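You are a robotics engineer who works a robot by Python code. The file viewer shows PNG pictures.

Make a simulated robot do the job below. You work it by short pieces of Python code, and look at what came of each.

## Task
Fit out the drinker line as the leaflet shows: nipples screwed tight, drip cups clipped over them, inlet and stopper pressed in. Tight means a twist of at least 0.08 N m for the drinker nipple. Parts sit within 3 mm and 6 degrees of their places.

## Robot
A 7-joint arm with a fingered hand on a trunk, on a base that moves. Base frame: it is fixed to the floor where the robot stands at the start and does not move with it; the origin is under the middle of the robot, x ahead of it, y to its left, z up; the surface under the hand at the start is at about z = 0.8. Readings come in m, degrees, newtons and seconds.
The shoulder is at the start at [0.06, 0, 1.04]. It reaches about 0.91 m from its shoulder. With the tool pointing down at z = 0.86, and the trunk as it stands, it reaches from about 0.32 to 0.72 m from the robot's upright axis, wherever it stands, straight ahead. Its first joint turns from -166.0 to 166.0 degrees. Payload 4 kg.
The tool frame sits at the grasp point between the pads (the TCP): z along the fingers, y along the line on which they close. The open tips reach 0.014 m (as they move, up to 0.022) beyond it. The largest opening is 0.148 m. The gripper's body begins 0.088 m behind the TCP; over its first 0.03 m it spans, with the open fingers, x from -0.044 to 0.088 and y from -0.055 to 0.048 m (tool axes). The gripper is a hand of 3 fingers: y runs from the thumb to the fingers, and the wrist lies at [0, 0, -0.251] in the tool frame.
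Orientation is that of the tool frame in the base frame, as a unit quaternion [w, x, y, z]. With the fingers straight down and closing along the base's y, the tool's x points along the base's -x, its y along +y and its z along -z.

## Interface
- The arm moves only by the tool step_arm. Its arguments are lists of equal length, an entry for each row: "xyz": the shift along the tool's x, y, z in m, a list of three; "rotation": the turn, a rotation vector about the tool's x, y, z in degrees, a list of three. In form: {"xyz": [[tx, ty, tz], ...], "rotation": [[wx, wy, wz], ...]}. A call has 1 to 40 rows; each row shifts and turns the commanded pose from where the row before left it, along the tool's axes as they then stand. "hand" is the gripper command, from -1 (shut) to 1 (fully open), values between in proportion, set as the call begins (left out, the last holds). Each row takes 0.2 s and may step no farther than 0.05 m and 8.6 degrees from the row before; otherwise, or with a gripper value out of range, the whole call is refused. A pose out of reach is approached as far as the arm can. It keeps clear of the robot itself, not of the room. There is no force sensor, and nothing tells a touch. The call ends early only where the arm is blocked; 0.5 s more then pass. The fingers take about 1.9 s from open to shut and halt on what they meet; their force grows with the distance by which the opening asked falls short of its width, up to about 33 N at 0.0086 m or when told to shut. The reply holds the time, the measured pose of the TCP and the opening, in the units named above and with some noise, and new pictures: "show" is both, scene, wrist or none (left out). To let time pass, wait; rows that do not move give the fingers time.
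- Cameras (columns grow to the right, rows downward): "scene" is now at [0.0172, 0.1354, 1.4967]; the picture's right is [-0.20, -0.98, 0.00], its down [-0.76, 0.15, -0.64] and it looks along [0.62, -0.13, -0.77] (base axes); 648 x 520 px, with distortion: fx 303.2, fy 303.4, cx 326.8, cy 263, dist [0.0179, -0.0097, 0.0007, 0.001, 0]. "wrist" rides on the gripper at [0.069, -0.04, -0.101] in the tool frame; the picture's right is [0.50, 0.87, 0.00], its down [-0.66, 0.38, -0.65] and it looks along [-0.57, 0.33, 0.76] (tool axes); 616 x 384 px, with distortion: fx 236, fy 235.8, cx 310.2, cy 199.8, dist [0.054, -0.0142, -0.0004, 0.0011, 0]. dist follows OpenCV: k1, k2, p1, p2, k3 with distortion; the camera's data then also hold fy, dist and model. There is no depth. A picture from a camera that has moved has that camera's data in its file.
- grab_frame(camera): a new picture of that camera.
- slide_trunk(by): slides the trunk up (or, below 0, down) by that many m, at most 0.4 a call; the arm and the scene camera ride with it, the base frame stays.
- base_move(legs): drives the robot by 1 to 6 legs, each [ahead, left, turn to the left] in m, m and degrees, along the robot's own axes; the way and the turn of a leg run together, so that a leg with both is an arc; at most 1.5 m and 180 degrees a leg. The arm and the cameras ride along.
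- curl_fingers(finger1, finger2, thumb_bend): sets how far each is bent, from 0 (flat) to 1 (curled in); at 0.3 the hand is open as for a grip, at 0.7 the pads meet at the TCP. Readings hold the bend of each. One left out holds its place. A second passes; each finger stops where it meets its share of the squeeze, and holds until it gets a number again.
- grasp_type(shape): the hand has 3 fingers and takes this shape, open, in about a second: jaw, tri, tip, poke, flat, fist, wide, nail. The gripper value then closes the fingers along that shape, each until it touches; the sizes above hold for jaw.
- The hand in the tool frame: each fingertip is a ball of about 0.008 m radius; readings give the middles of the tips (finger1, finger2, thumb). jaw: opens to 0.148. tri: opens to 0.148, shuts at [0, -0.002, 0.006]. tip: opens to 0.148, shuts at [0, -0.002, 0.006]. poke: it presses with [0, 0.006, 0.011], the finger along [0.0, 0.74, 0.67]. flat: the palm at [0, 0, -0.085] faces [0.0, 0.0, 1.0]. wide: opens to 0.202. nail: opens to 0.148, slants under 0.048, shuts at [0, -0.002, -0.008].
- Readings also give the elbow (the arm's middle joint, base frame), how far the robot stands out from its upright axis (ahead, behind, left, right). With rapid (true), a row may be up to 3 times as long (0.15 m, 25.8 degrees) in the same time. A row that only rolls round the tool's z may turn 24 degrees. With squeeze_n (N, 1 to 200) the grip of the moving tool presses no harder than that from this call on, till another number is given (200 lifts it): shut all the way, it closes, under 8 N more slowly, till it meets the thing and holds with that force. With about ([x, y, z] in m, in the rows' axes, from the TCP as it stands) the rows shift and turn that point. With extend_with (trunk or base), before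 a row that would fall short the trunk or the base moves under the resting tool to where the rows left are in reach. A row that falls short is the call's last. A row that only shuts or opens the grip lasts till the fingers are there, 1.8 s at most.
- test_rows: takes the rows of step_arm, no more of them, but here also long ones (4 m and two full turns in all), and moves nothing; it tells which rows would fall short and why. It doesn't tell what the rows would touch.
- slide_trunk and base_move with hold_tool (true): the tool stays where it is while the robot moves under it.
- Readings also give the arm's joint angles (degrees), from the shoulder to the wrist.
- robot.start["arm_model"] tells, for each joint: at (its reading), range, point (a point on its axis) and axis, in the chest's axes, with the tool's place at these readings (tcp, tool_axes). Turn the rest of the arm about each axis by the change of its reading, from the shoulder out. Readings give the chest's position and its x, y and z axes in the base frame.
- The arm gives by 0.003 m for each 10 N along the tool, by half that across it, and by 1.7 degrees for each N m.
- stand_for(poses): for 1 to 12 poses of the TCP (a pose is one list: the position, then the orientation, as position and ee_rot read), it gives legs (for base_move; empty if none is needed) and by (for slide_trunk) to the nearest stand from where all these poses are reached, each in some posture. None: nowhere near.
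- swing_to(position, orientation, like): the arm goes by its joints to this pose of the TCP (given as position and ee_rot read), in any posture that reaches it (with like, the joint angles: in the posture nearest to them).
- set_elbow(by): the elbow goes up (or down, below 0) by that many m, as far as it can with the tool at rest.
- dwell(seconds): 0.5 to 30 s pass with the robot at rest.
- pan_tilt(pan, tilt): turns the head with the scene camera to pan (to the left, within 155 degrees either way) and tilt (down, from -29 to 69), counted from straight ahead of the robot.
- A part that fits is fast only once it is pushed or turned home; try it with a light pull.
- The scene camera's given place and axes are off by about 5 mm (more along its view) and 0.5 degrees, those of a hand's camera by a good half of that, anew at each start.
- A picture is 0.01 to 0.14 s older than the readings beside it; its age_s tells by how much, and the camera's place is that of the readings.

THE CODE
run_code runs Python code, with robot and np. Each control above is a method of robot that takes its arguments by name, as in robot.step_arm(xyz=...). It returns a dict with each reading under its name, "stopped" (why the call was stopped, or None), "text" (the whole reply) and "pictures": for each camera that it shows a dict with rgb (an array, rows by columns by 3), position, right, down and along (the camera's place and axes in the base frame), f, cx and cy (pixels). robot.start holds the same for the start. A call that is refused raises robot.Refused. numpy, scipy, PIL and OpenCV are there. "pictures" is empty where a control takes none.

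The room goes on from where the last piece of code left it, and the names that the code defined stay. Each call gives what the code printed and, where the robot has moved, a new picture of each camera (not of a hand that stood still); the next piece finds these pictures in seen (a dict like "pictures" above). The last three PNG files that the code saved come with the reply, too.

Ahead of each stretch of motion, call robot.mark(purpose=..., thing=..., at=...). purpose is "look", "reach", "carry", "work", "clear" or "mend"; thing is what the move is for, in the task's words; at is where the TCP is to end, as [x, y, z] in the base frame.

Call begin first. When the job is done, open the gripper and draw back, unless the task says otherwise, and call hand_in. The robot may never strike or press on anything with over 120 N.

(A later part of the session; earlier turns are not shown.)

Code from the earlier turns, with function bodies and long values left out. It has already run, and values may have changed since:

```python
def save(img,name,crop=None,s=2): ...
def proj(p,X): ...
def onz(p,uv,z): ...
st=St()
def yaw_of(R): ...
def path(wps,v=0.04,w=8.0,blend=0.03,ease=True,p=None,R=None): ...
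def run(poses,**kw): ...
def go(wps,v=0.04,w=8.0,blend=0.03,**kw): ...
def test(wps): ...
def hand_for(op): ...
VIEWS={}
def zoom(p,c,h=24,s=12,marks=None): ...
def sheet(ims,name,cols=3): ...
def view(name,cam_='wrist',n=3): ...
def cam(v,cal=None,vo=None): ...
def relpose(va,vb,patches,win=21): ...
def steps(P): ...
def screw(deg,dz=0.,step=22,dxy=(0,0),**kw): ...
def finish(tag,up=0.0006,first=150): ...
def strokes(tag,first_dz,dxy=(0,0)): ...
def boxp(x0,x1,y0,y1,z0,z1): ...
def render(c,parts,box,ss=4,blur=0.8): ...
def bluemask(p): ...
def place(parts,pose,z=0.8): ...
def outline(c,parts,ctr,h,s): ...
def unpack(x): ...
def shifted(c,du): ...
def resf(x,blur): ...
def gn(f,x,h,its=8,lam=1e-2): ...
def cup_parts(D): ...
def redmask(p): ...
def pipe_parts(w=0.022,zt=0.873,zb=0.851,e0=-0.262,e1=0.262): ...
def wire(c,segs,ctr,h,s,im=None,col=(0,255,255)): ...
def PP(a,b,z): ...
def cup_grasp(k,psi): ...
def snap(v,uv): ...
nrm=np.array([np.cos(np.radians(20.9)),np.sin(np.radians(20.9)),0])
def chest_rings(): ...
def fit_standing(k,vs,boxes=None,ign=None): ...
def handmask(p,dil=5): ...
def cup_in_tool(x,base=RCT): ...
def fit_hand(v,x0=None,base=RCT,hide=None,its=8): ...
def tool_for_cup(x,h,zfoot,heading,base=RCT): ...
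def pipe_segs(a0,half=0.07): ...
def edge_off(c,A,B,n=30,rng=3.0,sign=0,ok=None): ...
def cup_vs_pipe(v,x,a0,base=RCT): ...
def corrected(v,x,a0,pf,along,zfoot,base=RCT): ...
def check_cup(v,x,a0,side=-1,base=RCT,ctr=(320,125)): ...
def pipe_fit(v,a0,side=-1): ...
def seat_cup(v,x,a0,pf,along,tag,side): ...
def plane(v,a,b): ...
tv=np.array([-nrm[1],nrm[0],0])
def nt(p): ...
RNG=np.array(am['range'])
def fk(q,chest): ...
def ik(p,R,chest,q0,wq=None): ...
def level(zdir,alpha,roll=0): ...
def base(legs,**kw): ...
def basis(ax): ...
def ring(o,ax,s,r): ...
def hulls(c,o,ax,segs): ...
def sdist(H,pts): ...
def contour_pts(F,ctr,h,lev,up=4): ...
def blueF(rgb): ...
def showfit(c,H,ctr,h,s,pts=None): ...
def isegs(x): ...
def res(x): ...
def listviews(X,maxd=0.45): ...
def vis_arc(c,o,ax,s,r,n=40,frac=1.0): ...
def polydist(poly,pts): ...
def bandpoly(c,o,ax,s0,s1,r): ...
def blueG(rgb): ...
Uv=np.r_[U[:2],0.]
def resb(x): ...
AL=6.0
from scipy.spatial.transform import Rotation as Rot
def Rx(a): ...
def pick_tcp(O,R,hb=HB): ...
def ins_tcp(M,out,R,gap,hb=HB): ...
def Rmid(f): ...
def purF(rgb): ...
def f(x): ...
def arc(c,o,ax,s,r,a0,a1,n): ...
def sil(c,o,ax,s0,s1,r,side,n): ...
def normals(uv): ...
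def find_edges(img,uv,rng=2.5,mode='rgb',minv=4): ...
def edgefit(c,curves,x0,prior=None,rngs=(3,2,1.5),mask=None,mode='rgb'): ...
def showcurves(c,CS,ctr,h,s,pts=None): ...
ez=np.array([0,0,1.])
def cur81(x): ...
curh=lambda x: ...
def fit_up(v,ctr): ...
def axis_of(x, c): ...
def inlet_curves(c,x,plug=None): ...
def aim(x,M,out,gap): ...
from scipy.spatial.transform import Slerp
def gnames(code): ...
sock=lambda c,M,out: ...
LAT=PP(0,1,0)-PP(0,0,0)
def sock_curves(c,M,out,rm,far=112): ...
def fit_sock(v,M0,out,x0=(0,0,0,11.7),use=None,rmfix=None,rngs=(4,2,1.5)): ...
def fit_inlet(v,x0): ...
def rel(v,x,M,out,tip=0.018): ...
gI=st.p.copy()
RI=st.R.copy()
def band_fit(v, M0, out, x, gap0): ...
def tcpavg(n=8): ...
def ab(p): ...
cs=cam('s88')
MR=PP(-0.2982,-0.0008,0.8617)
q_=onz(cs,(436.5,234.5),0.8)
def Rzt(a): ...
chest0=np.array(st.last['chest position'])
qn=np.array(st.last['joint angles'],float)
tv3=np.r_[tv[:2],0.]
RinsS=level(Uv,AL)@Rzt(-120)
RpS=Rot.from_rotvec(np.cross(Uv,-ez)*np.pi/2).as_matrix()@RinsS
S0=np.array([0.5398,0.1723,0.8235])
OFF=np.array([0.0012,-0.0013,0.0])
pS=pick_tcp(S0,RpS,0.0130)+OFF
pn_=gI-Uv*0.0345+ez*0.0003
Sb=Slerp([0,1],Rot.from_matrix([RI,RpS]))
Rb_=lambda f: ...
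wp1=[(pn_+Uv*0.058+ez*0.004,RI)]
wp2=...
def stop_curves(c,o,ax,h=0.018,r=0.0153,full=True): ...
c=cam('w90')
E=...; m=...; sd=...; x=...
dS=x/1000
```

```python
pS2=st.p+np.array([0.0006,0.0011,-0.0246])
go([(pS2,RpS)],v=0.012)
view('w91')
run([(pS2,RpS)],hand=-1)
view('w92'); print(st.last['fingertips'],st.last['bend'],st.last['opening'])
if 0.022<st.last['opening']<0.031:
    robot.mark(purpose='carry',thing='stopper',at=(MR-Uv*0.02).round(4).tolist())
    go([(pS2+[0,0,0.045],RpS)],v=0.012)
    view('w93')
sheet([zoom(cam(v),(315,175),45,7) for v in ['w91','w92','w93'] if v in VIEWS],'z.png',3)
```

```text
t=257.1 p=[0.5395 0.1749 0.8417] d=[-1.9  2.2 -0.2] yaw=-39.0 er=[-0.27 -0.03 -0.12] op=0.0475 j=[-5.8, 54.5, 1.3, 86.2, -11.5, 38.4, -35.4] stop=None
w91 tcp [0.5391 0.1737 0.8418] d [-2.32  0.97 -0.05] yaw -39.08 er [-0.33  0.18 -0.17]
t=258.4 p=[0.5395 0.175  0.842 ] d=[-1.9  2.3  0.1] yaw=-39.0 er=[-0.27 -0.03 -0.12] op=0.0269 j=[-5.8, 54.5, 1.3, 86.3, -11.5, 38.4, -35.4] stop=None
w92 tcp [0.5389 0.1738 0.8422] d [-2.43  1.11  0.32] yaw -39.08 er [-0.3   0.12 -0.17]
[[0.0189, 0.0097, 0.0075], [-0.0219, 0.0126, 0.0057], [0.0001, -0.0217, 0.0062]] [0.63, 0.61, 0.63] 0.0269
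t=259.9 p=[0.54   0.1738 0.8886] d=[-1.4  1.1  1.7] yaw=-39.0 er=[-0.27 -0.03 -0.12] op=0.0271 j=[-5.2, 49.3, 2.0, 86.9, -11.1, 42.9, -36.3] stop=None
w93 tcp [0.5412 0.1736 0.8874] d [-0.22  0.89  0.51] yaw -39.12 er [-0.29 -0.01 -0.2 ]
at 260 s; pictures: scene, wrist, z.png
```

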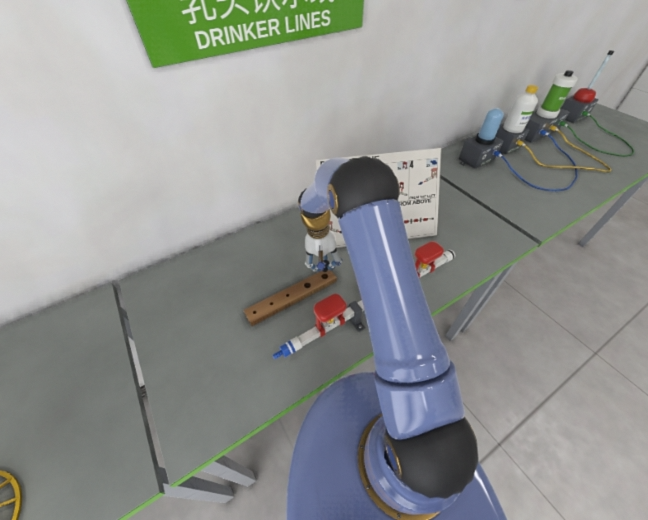

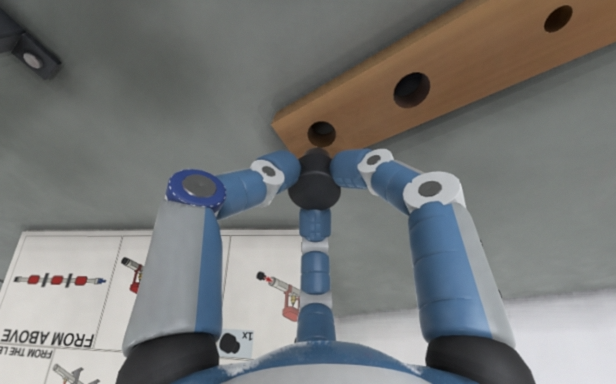

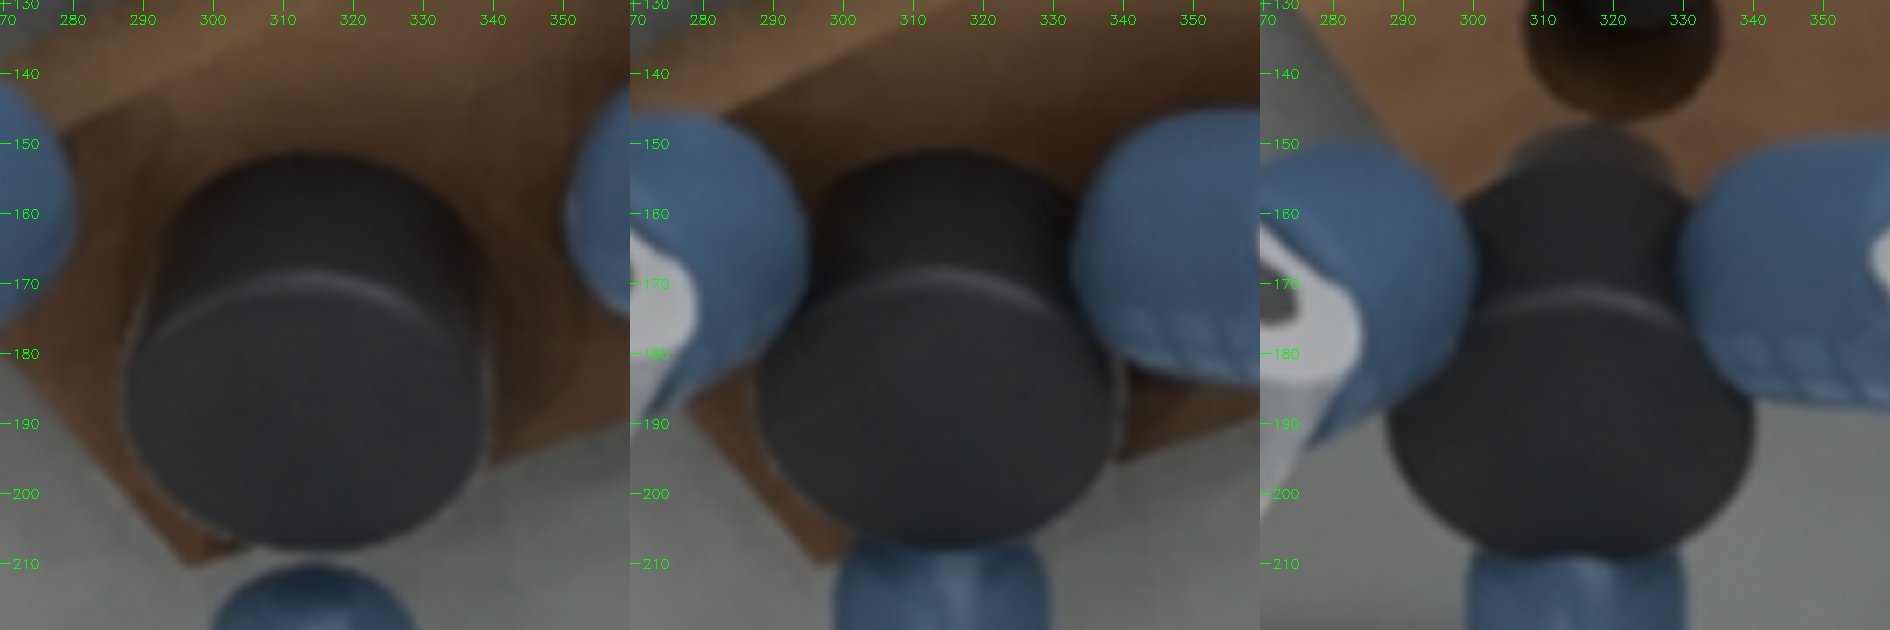

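```python
c=cam('w91')
x,sd,E,m=edgefit(c,lambda x:stop_curves(c,S0+x/1000,ez),[0,1,0],prior=lambda x:np.r_[x[2]*2],rngs=(3,2,1.5),mode='lum'); print(x,sd,m)
o=S0+x/1000; ot=c['Rt'].T@(o-c['tcp']); at=-c['Rt'].T@ez
xS0=np.r_[ot*1000,np.degrees(np.arctan2(-at[1],at[2])),np.degrees(np.arcsin(at[0]))]; print('standing in tool',xS0)
def held_curves(c,x,plug=None,r=0.0153,h=0.018):
    o,ax=axis_of(x,c)
    C=[arc(c,o,ax,h-0.0005,r-0.0003,98,142,10),arc(c,o,ax,h-0.0005,r-0.0003,-142,-98,10),arc(c,o,ax,h-0.0005,r-0.0003,155,205,8),arc(c,o,ax,0.0004,r-0.0003,-38,36,18)]
    if plug is not None: C.append(arc(c,o,ax,-plug[0]/1000,plug[1]/1000,-45,45,14))
    return C
c=cam('w93')
xS,sd,E,m=edgefit(c,lambda x:held_curves(c,x),xS0+[-1,0.5,0,0,0],prior=lambda x:np.r_[(x[2]-xS0[2])*1.5,(x[3:5]-xS0[3:5])*0.7],rngs=(3,2,1.5),mode='lum'); print(xS,sd,m)
plS,sd,E2,m=edgefit(c,lambda p:held_curves(c,xS,p)[-1:],[14,9],mode='lum'); print('plug',plS,sd,m)
o,ax=axis_of(xS,c)
cur=lambda x:[arc(c,S0+[x[0]/1000,x[1]/1000,0],ez,0,x[2]/1000,-170,170,30)]
xh,sd,E3,m=edgefit(c,cur,[1,1,10.6],rngs=(4,2),mode='lum'); print('hole',xh)
save(showcurves(c,held_curves(c,xS,plS)+[arc(c,o,ax,0.018,0.0146,-50,50,20)]+cur(xh),(315,165),50,9,np.vstack([E,E2,E3])),'z.png',None,1)
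print(st.last['robot x, y, heading'],st.last['stands out'],st.last['elbow'])
```

```text
[ 0.1541  0.0011 -1.0568] [0.2822 0.1076 0.3699] 0.2356141506879044
standing in tool [ 0.2345  0.6635 19.4316 -3.375   5.2625]
[-0.3831  1.1553 18.4942 -3.2212  5.0732] [0.2786 0.2102 0.3651 0.7423 0.7742] 0.126654739437446
plug [25.1162  4.5892] [4.7217 2.6501] 0.5079457998251884
hole [ 0.9607  0.9134 10.6384]
[-0.0585, 0.1378, 0.1] [0.658, 0.332, 0.324, 0.296] [0.2821, 0.1651, 1.345]
at 260 s; pictures: z.png
```

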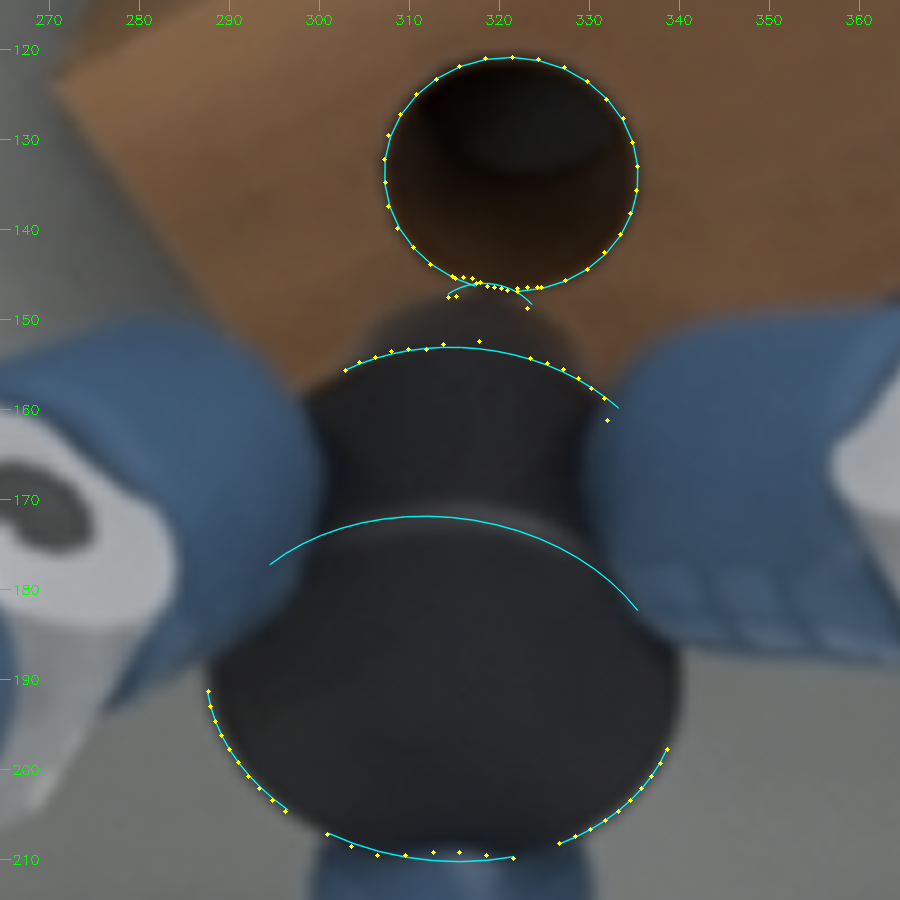

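```python
go([(PP(0.083,-0.155,0.975),RpS),(PP(0.09,-0.10,1.025),RpS),(PP(0.095,-0.015,1.035),RpS)],v=0.035)
d=-0.48*tv3
base([[float(d[0]),float(d[1]),0.0]])
print(st.last['robot x, y, heading'],st.last['stopped'],ab(st.p),st.p)
view('w94'); view('s94','scene')
```

```text
t=262.3 p=[0.3893 0.1344 1.0357] d=[-1.3  2.4  0.7] yaw=-39.1 er=[-0.05  0.25 -0.13] op=0.027 j=[-2.0, 12.8, 1.2, 119.0, -8.4, 46.8, -42.1] stop=None
[0.1154, -0.3118, -0.3] [0.1158, -0.312, 1.152] [[1.0, -0.0023, 0.0], [0.0023, 1.0, -0.0003], [0.0, 0.0003, 1.0]]
t=265.3 p=[ 0.559  -0.3186  1.0348] d=[-2.2  1.   0.5] yaw=-39.0 er=[-0.12  0.4  -0.09] op=0.027 j=[-1.9, 13.0, 1.3, 118.8, -8.3, 47.0, -42.2] stop=None
[0.1154, -0.3118, -0.3] None [-0.388 -0.013] [ 0.5612 -0.3196  1.0343]
w94 tcp [ 0.5599 -0.3169  1.0362] d [-1.32  2.65  1.9 ] yaw -39.00 er [-0.19  0.43 -0.06]
at 265 s; pictures: scene, wrist
```

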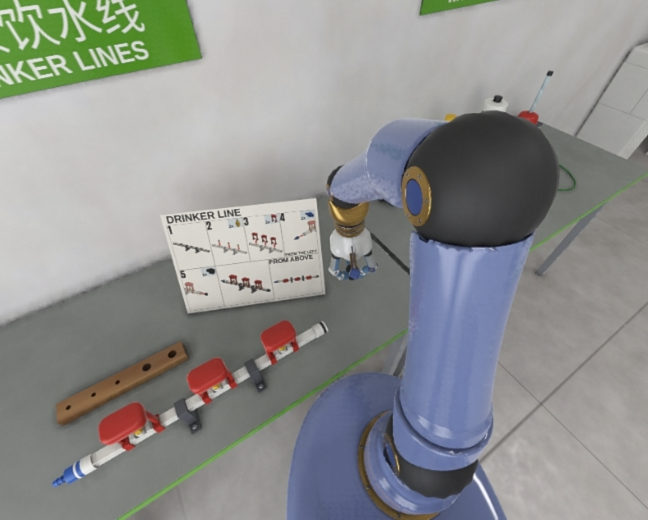

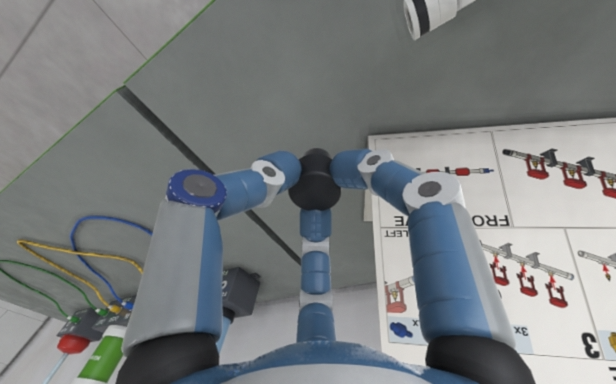

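```python
c=cam('w94')
B=np.array([-Uv,LAT,ez]).T
def cur(x):
    M=MR+B@x[:3]/1000
    return [arc(c,M,-Uv,s_,0.016,-65,65,20) for s_ in (-0.004,-0.0116)]+[sil(c,M,-Uv,-0.03,-0.002,0.016,k,10) for k in(1,-1)]
x,sd,E,m=edgefit(c,cur,[0,0,0],prior=lambda x:np.r_[x[2]*3],rngs=(4,3,2,1.5),mode='lum'); print(x,sd,m)
save(showcurves(c,cur(x),(425,30),40,9,E),'z.png',None,1)
print('leaflet corner',ab(onz(c,(368,136),0.8)))
for nm,uv in (('box',(255,275)),('box2',(243,315)),('blue cable',(150,232)),('blue cable',(85,217)),('yellow',(20,241)),('gap',(125,92))): print(nm,ab(onz(c,uv,0.8)))
def aimS(x,M,out,gap,roll=-120):
    R=level(-out,0)@Rzt(roll)@Rot.from_rotvec([x[3],x[4],0],degrees=True).inv().as_matrix()
    return M+out*gap-R@(x[:3]/1000),R
gS,RS=aimS(xS,MR,-Uv,0.036); print(gS,RS,np.degrees(np.arcsin(-RS[2,2])))
Sc=Slerp([0,1],Rot.from_matrix([st.R,RS])); Rc_=lambda f:Sc(f).as_matrix()
wps=[(PP(-0.385,0.005,0.975),Rc_(0.35)),(PP(-0.378,0.005,0.895),Rc_(0.85)),(gS-Uv*0.014+ez*0.002,RS),(gS,RS)]
print(test(wps)['text'][:60])
for p_,R_ in path(wps,0.03,7.5,0.03)[::2]:
    w_=p_-R_[:,2]*0.251; print(ab(p_),round(p_[2],3),'wrist',ab(w_),round(w_[2],3))
```

```text
[-0.9036  1.0334  0.008 ] [0.0748 0.2199 0.1674] 0.1346511358307041
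leaflet corner [-0.375 -0.122]
box [-0.821 -0.392]
box2 [-1.06  -0.613]
blue cable [-0.936 -0.126]
blue cable [-1.033 -0.023]
yellow [-1.328  0.005]
gap [-0.66  0.1 ]
[ 0.5362 -0.2916  0.8634] [[-0.4988  0.7887 -0.3593]
 [-0.0961  0.3617  0.9273]
 [ 0.8614  0.4971 -0.1046]] 6.004105953773926
every row is in reach
fingertips at the last pose, as now bent (base frame): [[0.532, -0.284, 0.881], [0.551, -0.279, 0.853], [0.518, -0.292, 0.855]]
every row is in reach
fingertips at the last pose, as now be
[-0.387 -0.011] 1.027 wrist [-0.377 -0.011] 1.278
[-0.386 -0.003] 1.0 wrist [-0.439 -0.003] 1.245
[-0.385  0.004] 0.973 wrist [-0.498  0.004] 1.197
[-0.383  0.005] 0.947 wrist [-0.548  0.004] 1.135
[-0.38   0.005] 0.921 wrist [-0.588  0.004] 1.062
[-0.377  0.004] 0.894 wrist [-0.613  0.003] 0.978
[-0.362  0.   ] 0.865 wrist [-0.611 -0.001] 0.892
at 265 s; pictures: scene, wrist, z.png
```

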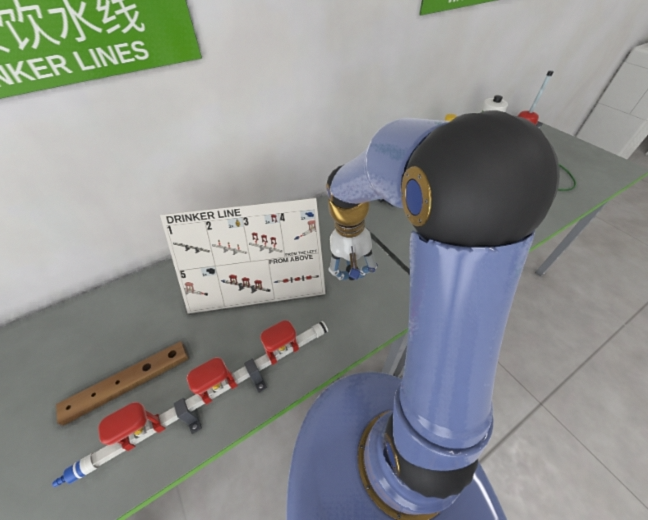

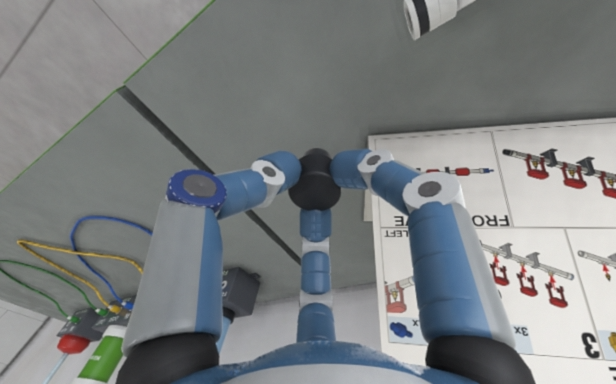

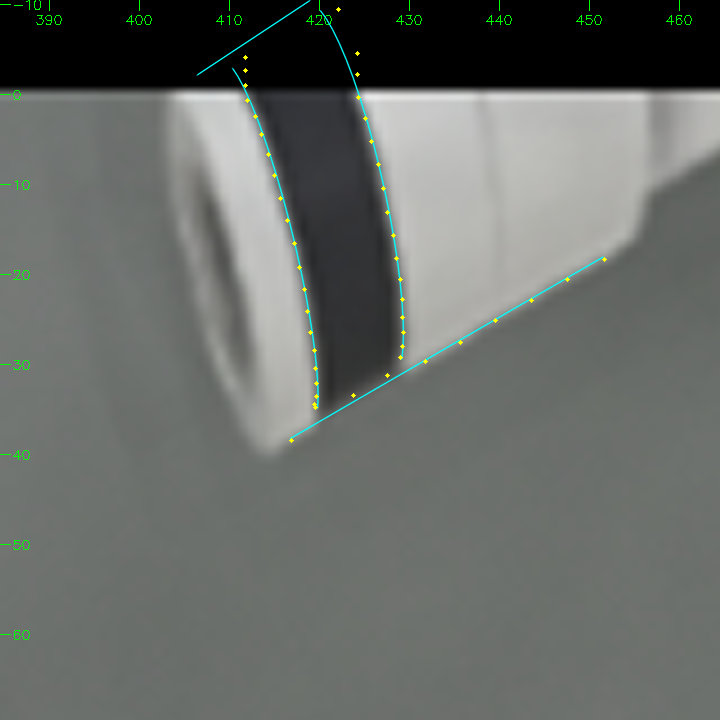

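```python
go(wps,v=0.03,w=7.5)
view('w95')
M95,xs,CS,E=fit_sock('w95',MR,-Uv,(0,0,0,11.4),rngs=(5,3,2,1.5))
c=cam('w95')
x95,sd,E2,m=edgefit(c,lambda x:held_curves(c,x),xS,prior=lambda x:np.r_[(x[2]-xS[2])*2,(x[3:5]-xS[3:5])*0.7],rngs=(2.5,1.5),mode='lum'); print(x95,sd,m)
rel('w95',x95,M95,-Uv)
sheet([showcurves(c,held_curves(c,x95,[14.8,10])+CS,(315,160),56,8,np.vstack([E,E2])),zoom(c,(318,140),32,14)],'z.png',2)
```

```text
t=268.5 p=[ 0.5345 -0.2896  0.8639] d=[-1.7  2.   0.5] yaw=10.7 er=[-0.19  0.48 -0.01] op=0.027 j=[35.9, 81.4, 15.8, 77.7, 31.6, 93.2, -95.0] stop=None
w95 tcp [ 0.5345 -0.2894  0.8631] d [-1.68  2.15 -0.27] yaw 10.73 er [-0.19  0.46 -0.01]
w95 socket (out,lat,z,rm) [-29.29 -13.71  -8.38  15.74] sd [1.49 0.65 0.44 0.23] res 0.56
[-0.3843  1.3291 18.1696 -3.0367  4.7142] [0.3638 0.2447 0.4197 0.7767 1.0055] 0.251299261454788
collar (gap,lat,z) [63.   14.37  8.21] tip [45.   14.36  8.08] tilt [0.02 0.42]
at 268 s; pictures: scene, wrist, z.png
```

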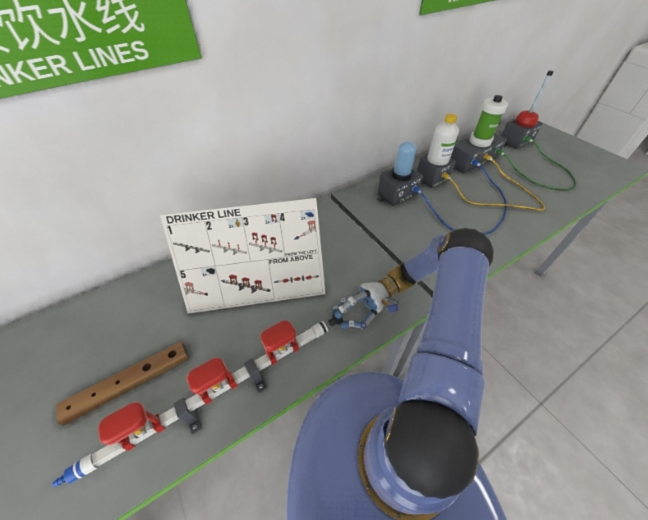

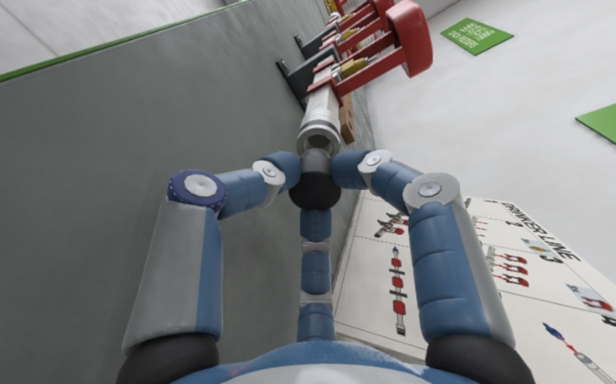

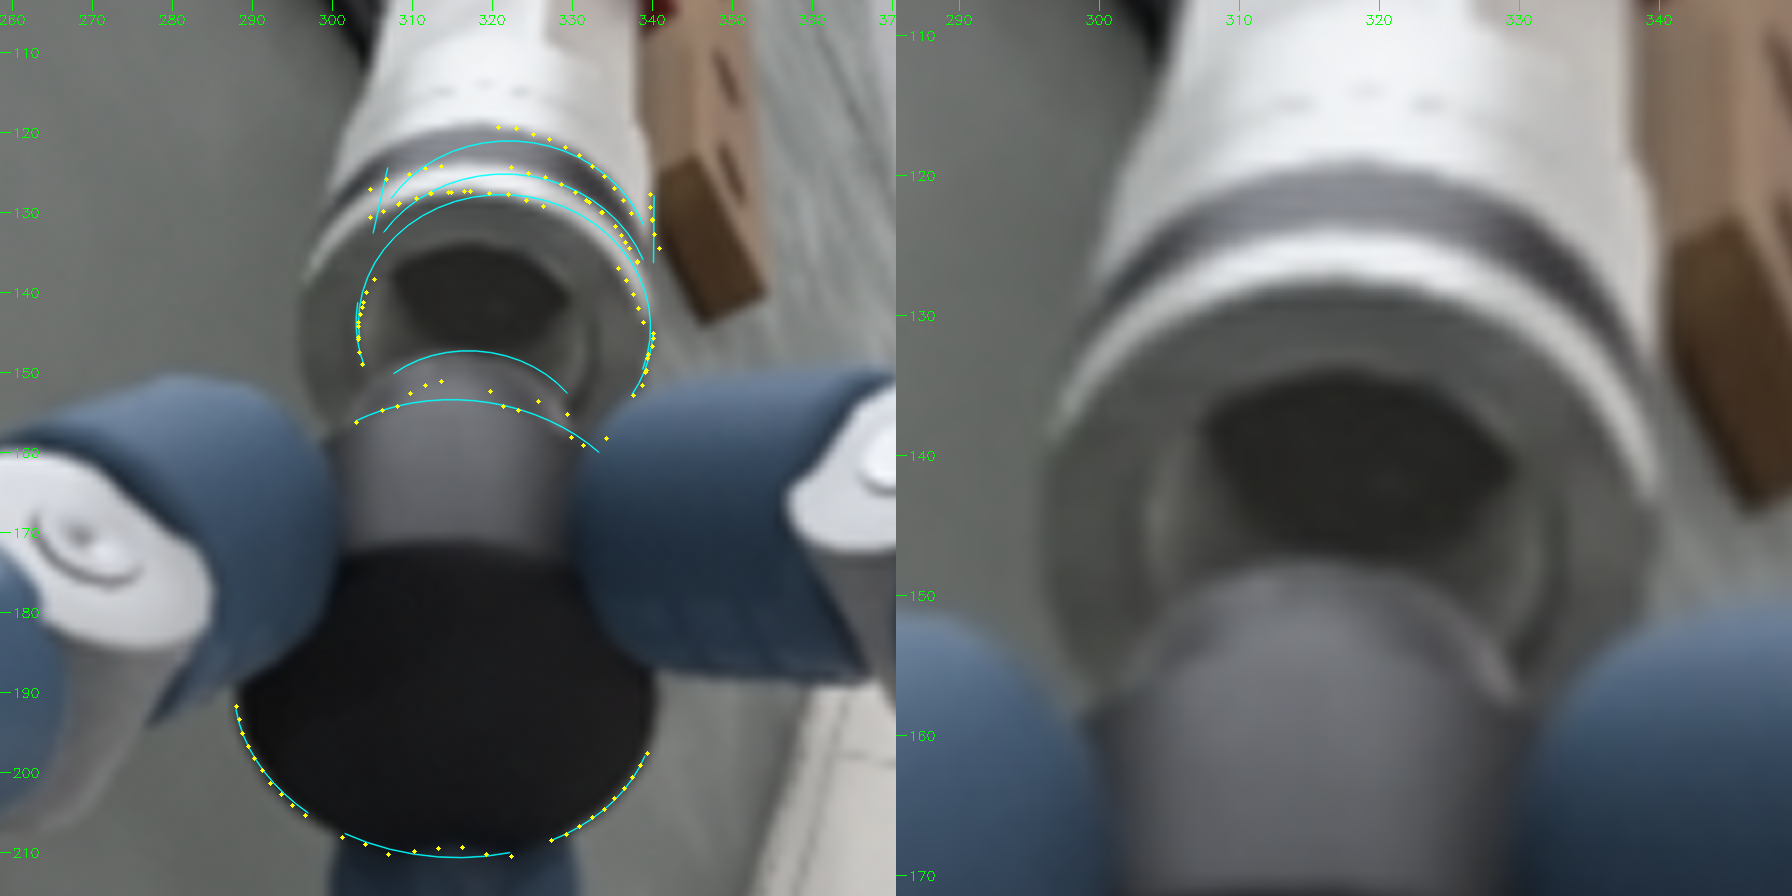

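```python
c=cam('w95'); out=-Uv; B=np.array([out,LAT,ez]).T
def sc2(x):
    M=MR+B@x[:3]/1000
    return [arc(c,M,out,0,0.0113,-35,35,10),arc(c,M,out,0,0.016,-60,60,20),arc(c,M,out,-0.004,0.016,-55,55,20),arc(c,M,out,-0.0116,0.016,-55,55,20),
            arc(c,M,out,0,0.016,84,110,6),arc(c,M,out,0,0.016,-110,-84,6),sil(c,M,out,-0.03,-0.014,0.016,1,6),sil(c,M,out,-0.03,-0.014,0.016,-1,6)]
man=[((318,127.6),1),((318.3,124.0),2),((318.5,119.2),3),((296.2,145),4),((339.8,145),5),((318,134),0)]
def f0(x):
    C=[np.asarray(proj(c,np.vstack([P[:-1]*(1-t)+P[1:]*t for t in np.linspace(0,1,12)]))) for P in sc2(x)]
    A=np.vstack([C[4],C[5]])
    return np.r_[[np.linalg.norm((A if k in(4,5) else C[k])-p,axis=1).min() for p,k in man],x[0]*0.3]
from scipy.optimize import minimize
best=min((minimize(lambda x:(f0(x)**2).sum(),[0,a,b],method='Nelder-Mead') for a in(-2,0,2) for b in(-2,0,2)),key=lambda s:s.fun); print(best.x,best.fun)
x,sd,E,m=edgefit(c,sc2,best.x,prior=lambda x:np.r_[x[0]*0.3],rngs=(1.2,1.0),mode='lum'); print(x,sd,m)
M95=MR+B@x/1000
rel('w95',xS,M95,out); rel('w95',x95,M95,out)
save(showcurves(c,held_curves(c,xS,[14.8,10])+sc2(x),(316,160),56,10,E),'z.png',None,1)
```

```text
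[-2.5619 -1.0246 -2.4709] 10.560327470890487
[ 1.4091  0.4786 -1.8173] [1.0646 0.403  0.3154] 0.32545973450718074
collar (gap,lat,z) [31.98  0.34  1.53] tip [13.98  0.33  1.53] tilt [0.01 0.01]
collar (gap,lat,z) [32.29  0.18  1.65] tip [14.29  0.18  1.52] tilt [0.02 0.42]
at 268 s; pictures: z.png
```

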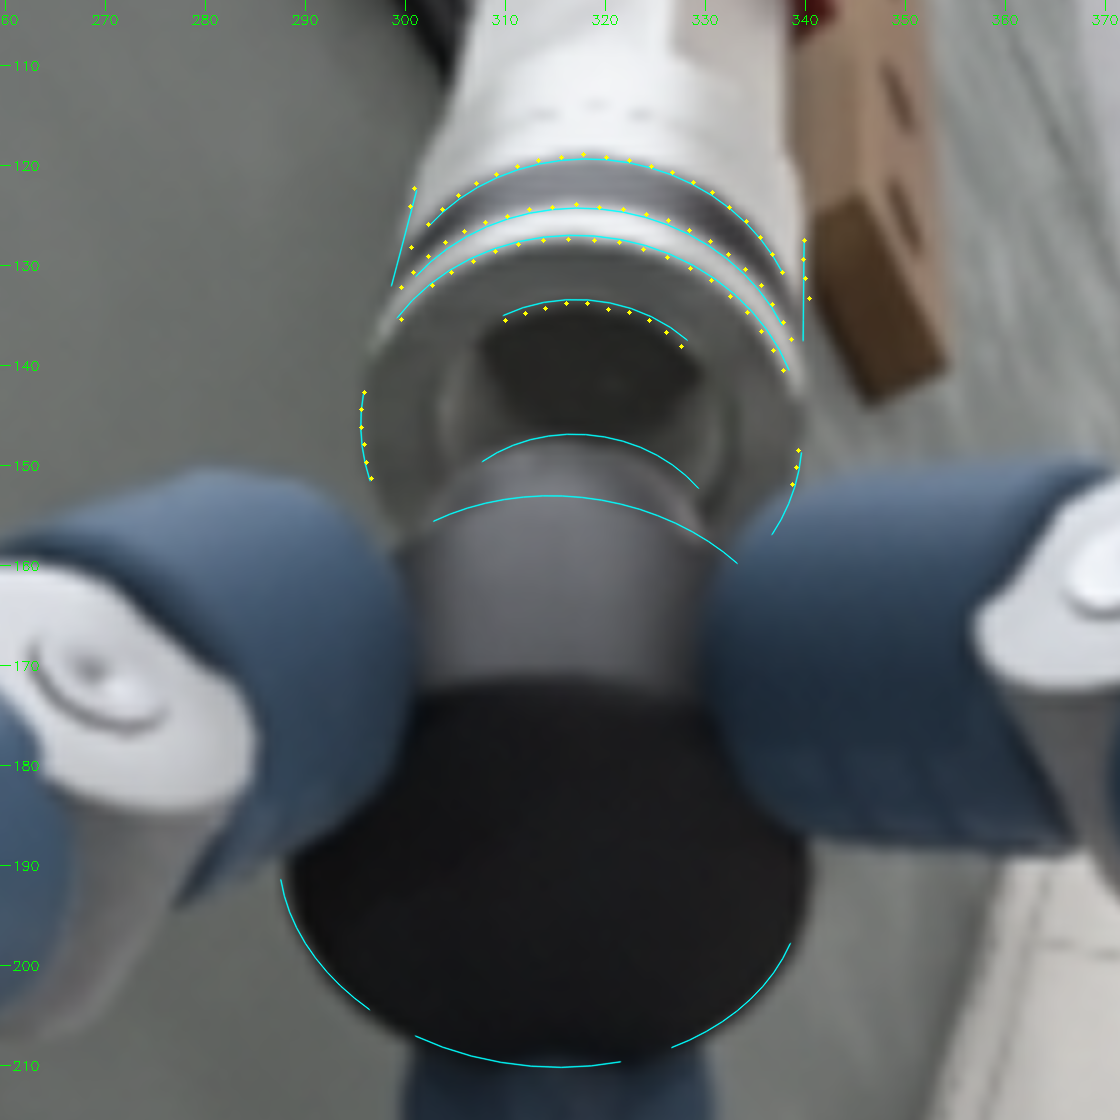

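```python
gS2=st.p-LAT*0.0005-ez*0.0016
go([(gS2+Uv*0.007,RS),(gS2+Uv*0.0185,RS)],v=0.005,blend=0.003)
view('w96')
c=cam('w96')
o,ax=axis_of(xS,c)
Mx=o-ax*0.014
sheet([showcurves(c,held_curves(c,xS)+[arc(c,Mx,-Uv,s_,0.016,-60,60,20) for s_ in(0,-0.004,-0.0116)]+[arc(c,Mx,-Uv,0,0.0113,-60,60,20)],(315,168),50,9),zoom(c,(316,150),32,14)],'z.png',2)
print('along',[(v,round((cam(v)['tcp']-MR)@(-Uv)*1000,1),round((cam(v)['cmd'][0]-MR)@(-Uv)*1000,1)) for v in('w95','w96')])
```

```text
t=269.9 p=[ 0.5275 -0.2719  0.8629] d=[-2.5  2.2  1.1] yaw=10.6 er=[-0.24  0.54 -0.09] op=0.027 j=[35.3, 80.8, 16.4, 80.8, 32.2, 90.4, -95.7] stop=None
w96 tcp [ 0.5288 -0.275   0.8617] d [-1.22 -0.91 -0.05] yaw 10.52 er [-0.34  0.39  0.06]
Traceback (most recent call last):
  File "code144", line 7, in <module>
    sheet([showcurves(c,held_curves(c,xS)+[arc(c,Mx,-Uv,s_,0.016,-60,60,20) for s_ in(0,-0.004,-0.0116)]+[arc(c,Mx,-Uv,0,0.0113,-60,60,20)],(315,168),50,9),zoom(c,(316,150),32,14)],'z.png',2)
    ~~~~~^^^^^^^^^^^^^^^^^^^^^^^^^^^^^^^^^^^^^^^^^^^^^^^^^^^^^^^^^^^^^^^^^^^^^^^^^^^^^^^^^^^^^^^^^^^^^^^^^^^^^^^^^^^^^^^^^^^^^^^^^^^^^^^^^^^^^^^^^^^^^^^^^^^^^^^^^^^^^^^^^^^^^^^^^^^^^^^^^^^^^^
  File "code5", line 18, in sheet
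    Image.fromarray(np.vstack([np.hstack(ims[i:i+cols]) for i in range(0,len(ims),cols)])).save(name)
                               ~~~~~~~~~^^^^^^^^^^^^^^^
ValueError: all the input array dimensions except for the concatenation axis must match exactly, but along dimension 0, the array at index 0 has size 900 and the array at index 1 has size 896
at 270 s; pictures: scene, wrist
```

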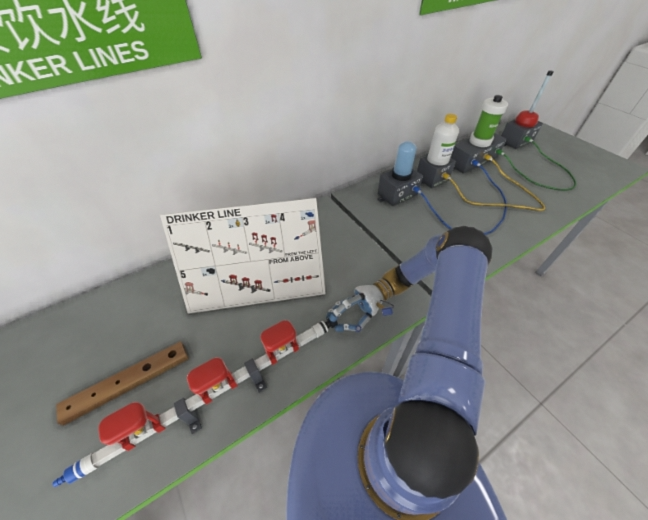

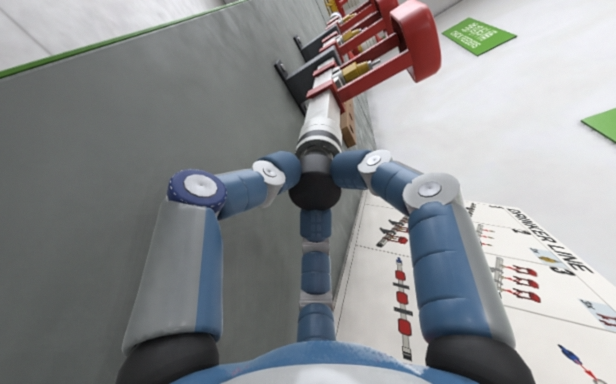

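```python
sheet([showcurves(c,held_curves(c,xS)+[arc(c,Mx,-Uv,s_,0.016,-60,60,20) for s_ in(0,-0.004,-0.0116)]+[arc(c,Mx,-Uv,0,0.0113,-60,60,20)],(315,168),50,9),zoom(c,(316,150),30,15)],'z.png',2)
print('along',[(v,round((cam(v)['tcp']-MR)@(-Uv)*1000,1),round((cam(v)['cmd'][0]-MR)@(-Uv)*1000,1)) for v in('w95','w96')])
y,CS,E=band_fit('w96',MR,-Uv,xS,14)
```

```text
along [('w95', np.float64(51.8), np.float64(54.4)), ('w96', np.float64(36.3), np.float64(35.9))]
w96 gap [ 9.33 -0.03 -0.03] res 0.74
at 270 s; pictures: z.png
```

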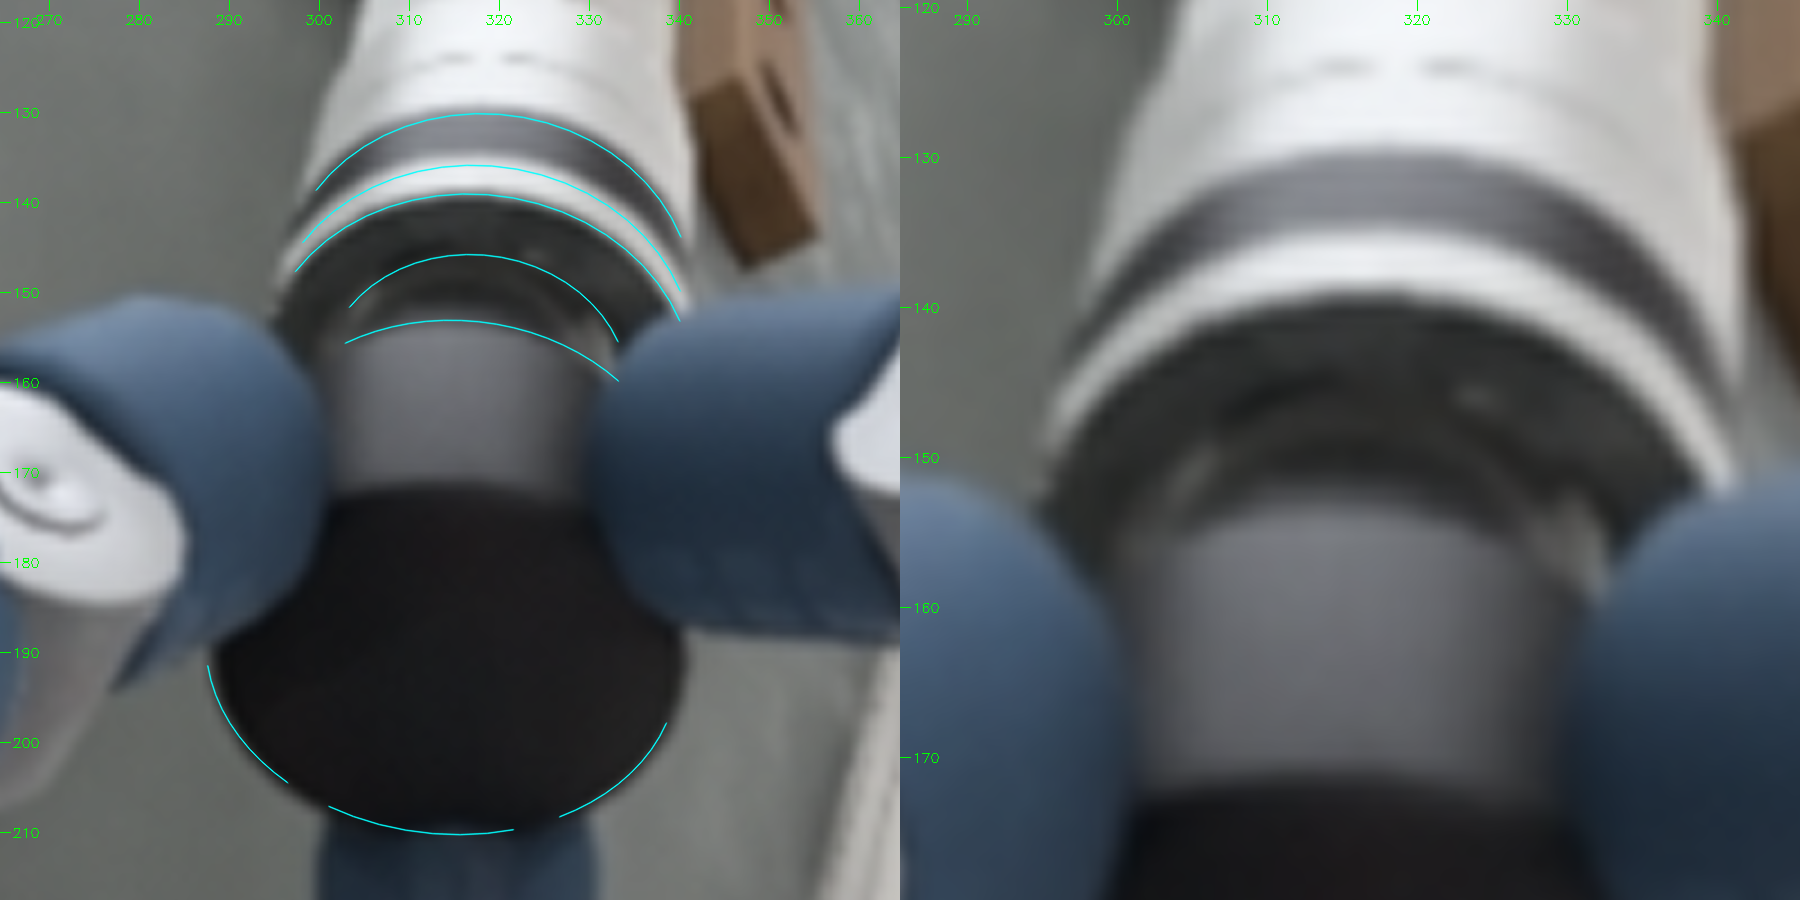

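```python
robot.mark(purpose='work',thing='stopper',at=(gS2+Uv*0.0345).round(4).tolist())
go([(gS2+Uv*0.0325,RS)],v=0.004)
view('w97')
c=cam('w97'); o,ax=axis_of(xS,c)
sheet([showcurves(c,held_curves(c,xS)+[arc(c,o-ax*0.001,-Uv,s_,0.016,-50,50,20) for s_ in(-0.004,-0.0116)],(315,168),50,9),zoom(c,(316,158),30,15)],'z.png',2)
print('along',[(v,round((cam(v)['tcp']-MR)@(-Uv)*1000,1),round((cam(v)['cmd'][0]-MR)@(-Uv)*1000,1)) for v in('w95','w96','w97')])
```

```text
t=271.2 p=[ 0.5229 -0.2604  0.8625] d=[-2.1  0.6  0.7] yaw=10.7 er=[-0.19  0.48 -0.01] op=0.0269 j=[34.4, 79.6, 16.2, 83.8, 33.4, 88.7, -96.7] stop=None
w97 tcp [ 0.5228 -0.2615  0.864 ] d [-2.18 -0.47  2.17] yaw 10.77 er [-0.2   0.51  0.04]
along [('w95', np.float64(51.8), np.float64(54.4)), ('w96', np.float64(36.3), np.float64(35.9)), ('w97', np.float64(21.6), np.float64(21.9))]
at 271 s; pictures: scene, wrist, z.png
```

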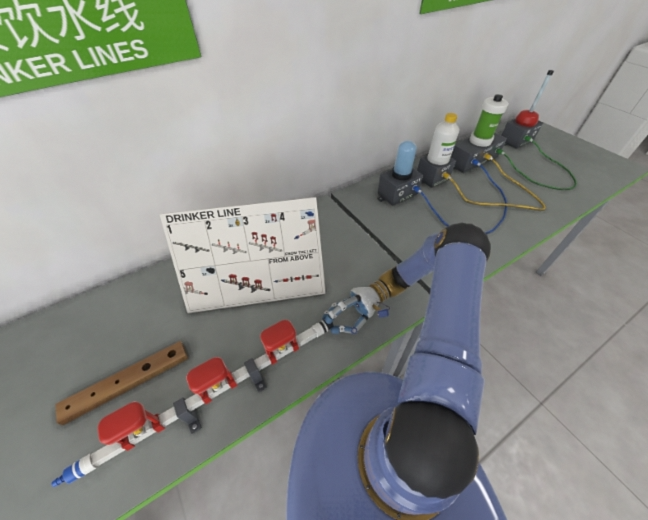

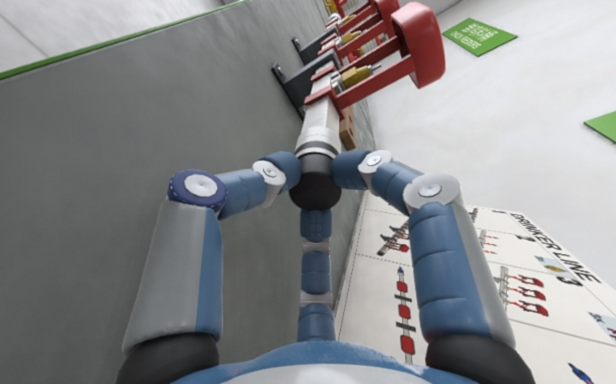

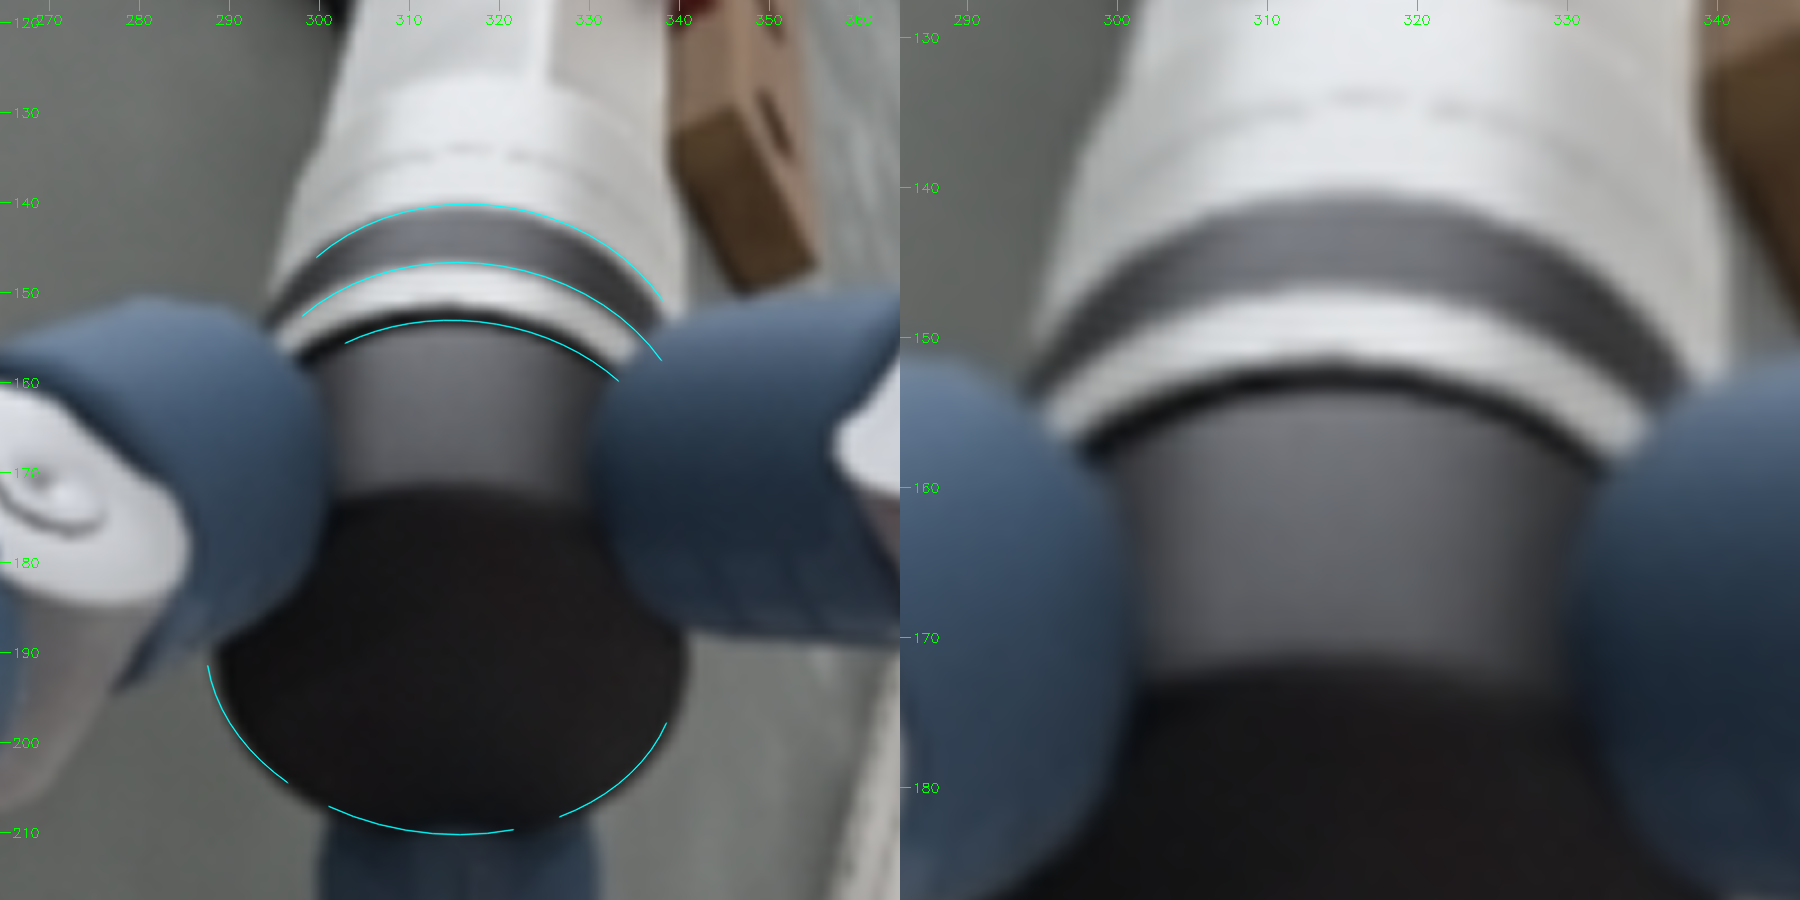

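```python
go([(gS2+Uv*0.0408,RS)],v=0.003)
view('w98'); a98=(np.array(st.last['position'])-MR)@(-Uv)*1000
go([(gS2+Uv*0.0312,RS)],v=0.004)
view('w99'); a99=(np.array(st.last['position'])-MR)@(-Uv)*1000
print(a98,a99,'along',[(v,round((cam(v)['tcp']-MR)@(-Uv)*1000,1),round((cam(v)['cmd'][0]-MR)@(-Uv)*1000,1)) for v in('w97','w98','w99')])
sheet([zoom(cam(v),(316,160),30,10) for v in ['w97','w98','w99']],'z.png',3)
```

```text
t=272.2 p=[ 0.5215 -0.2585  0.8626] d=[-0.5 -5.2  0.8] yaw=10.6 er=[-0.21  0.4  -0.07] op=0.0271 j=[34.4, 79.5, 16.4, 84.6, 33.6, 87.9, -97.0] stop=None
w98 tcp [ 0.5218 -0.2599  0.8623] d [-0.2  -6.63  0.55] yaw 10.53 er [-0.14  0.42 -0.28]
t=273.2 p=[ 0.5223 -0.2587  0.8624] d=[-3.2  3.6  0.6] yaw=11.1 er=[-0.05  0.56  0.1 ] op=0.027 j=[34.5, 79.8, 16.4, 83.7, 33.3, 88.7, -96.7] stop=None
w99 tcp [ 0.522  -0.2601  0.8627] d [-3.45  2.2   0.88] yaw 11.07 er [ 0.01  0.53 -0.02]
18.29516962489417 18.767706391779836 along [('w97', np.float64(21.6), np.float64(21.9)), ('w98', np.float64(19.7), np.float64(13.6)), ('w99', np.float64(19.9), np.float64(23.2))]
at 273 s; pictures: scene, wrist, z.png
```

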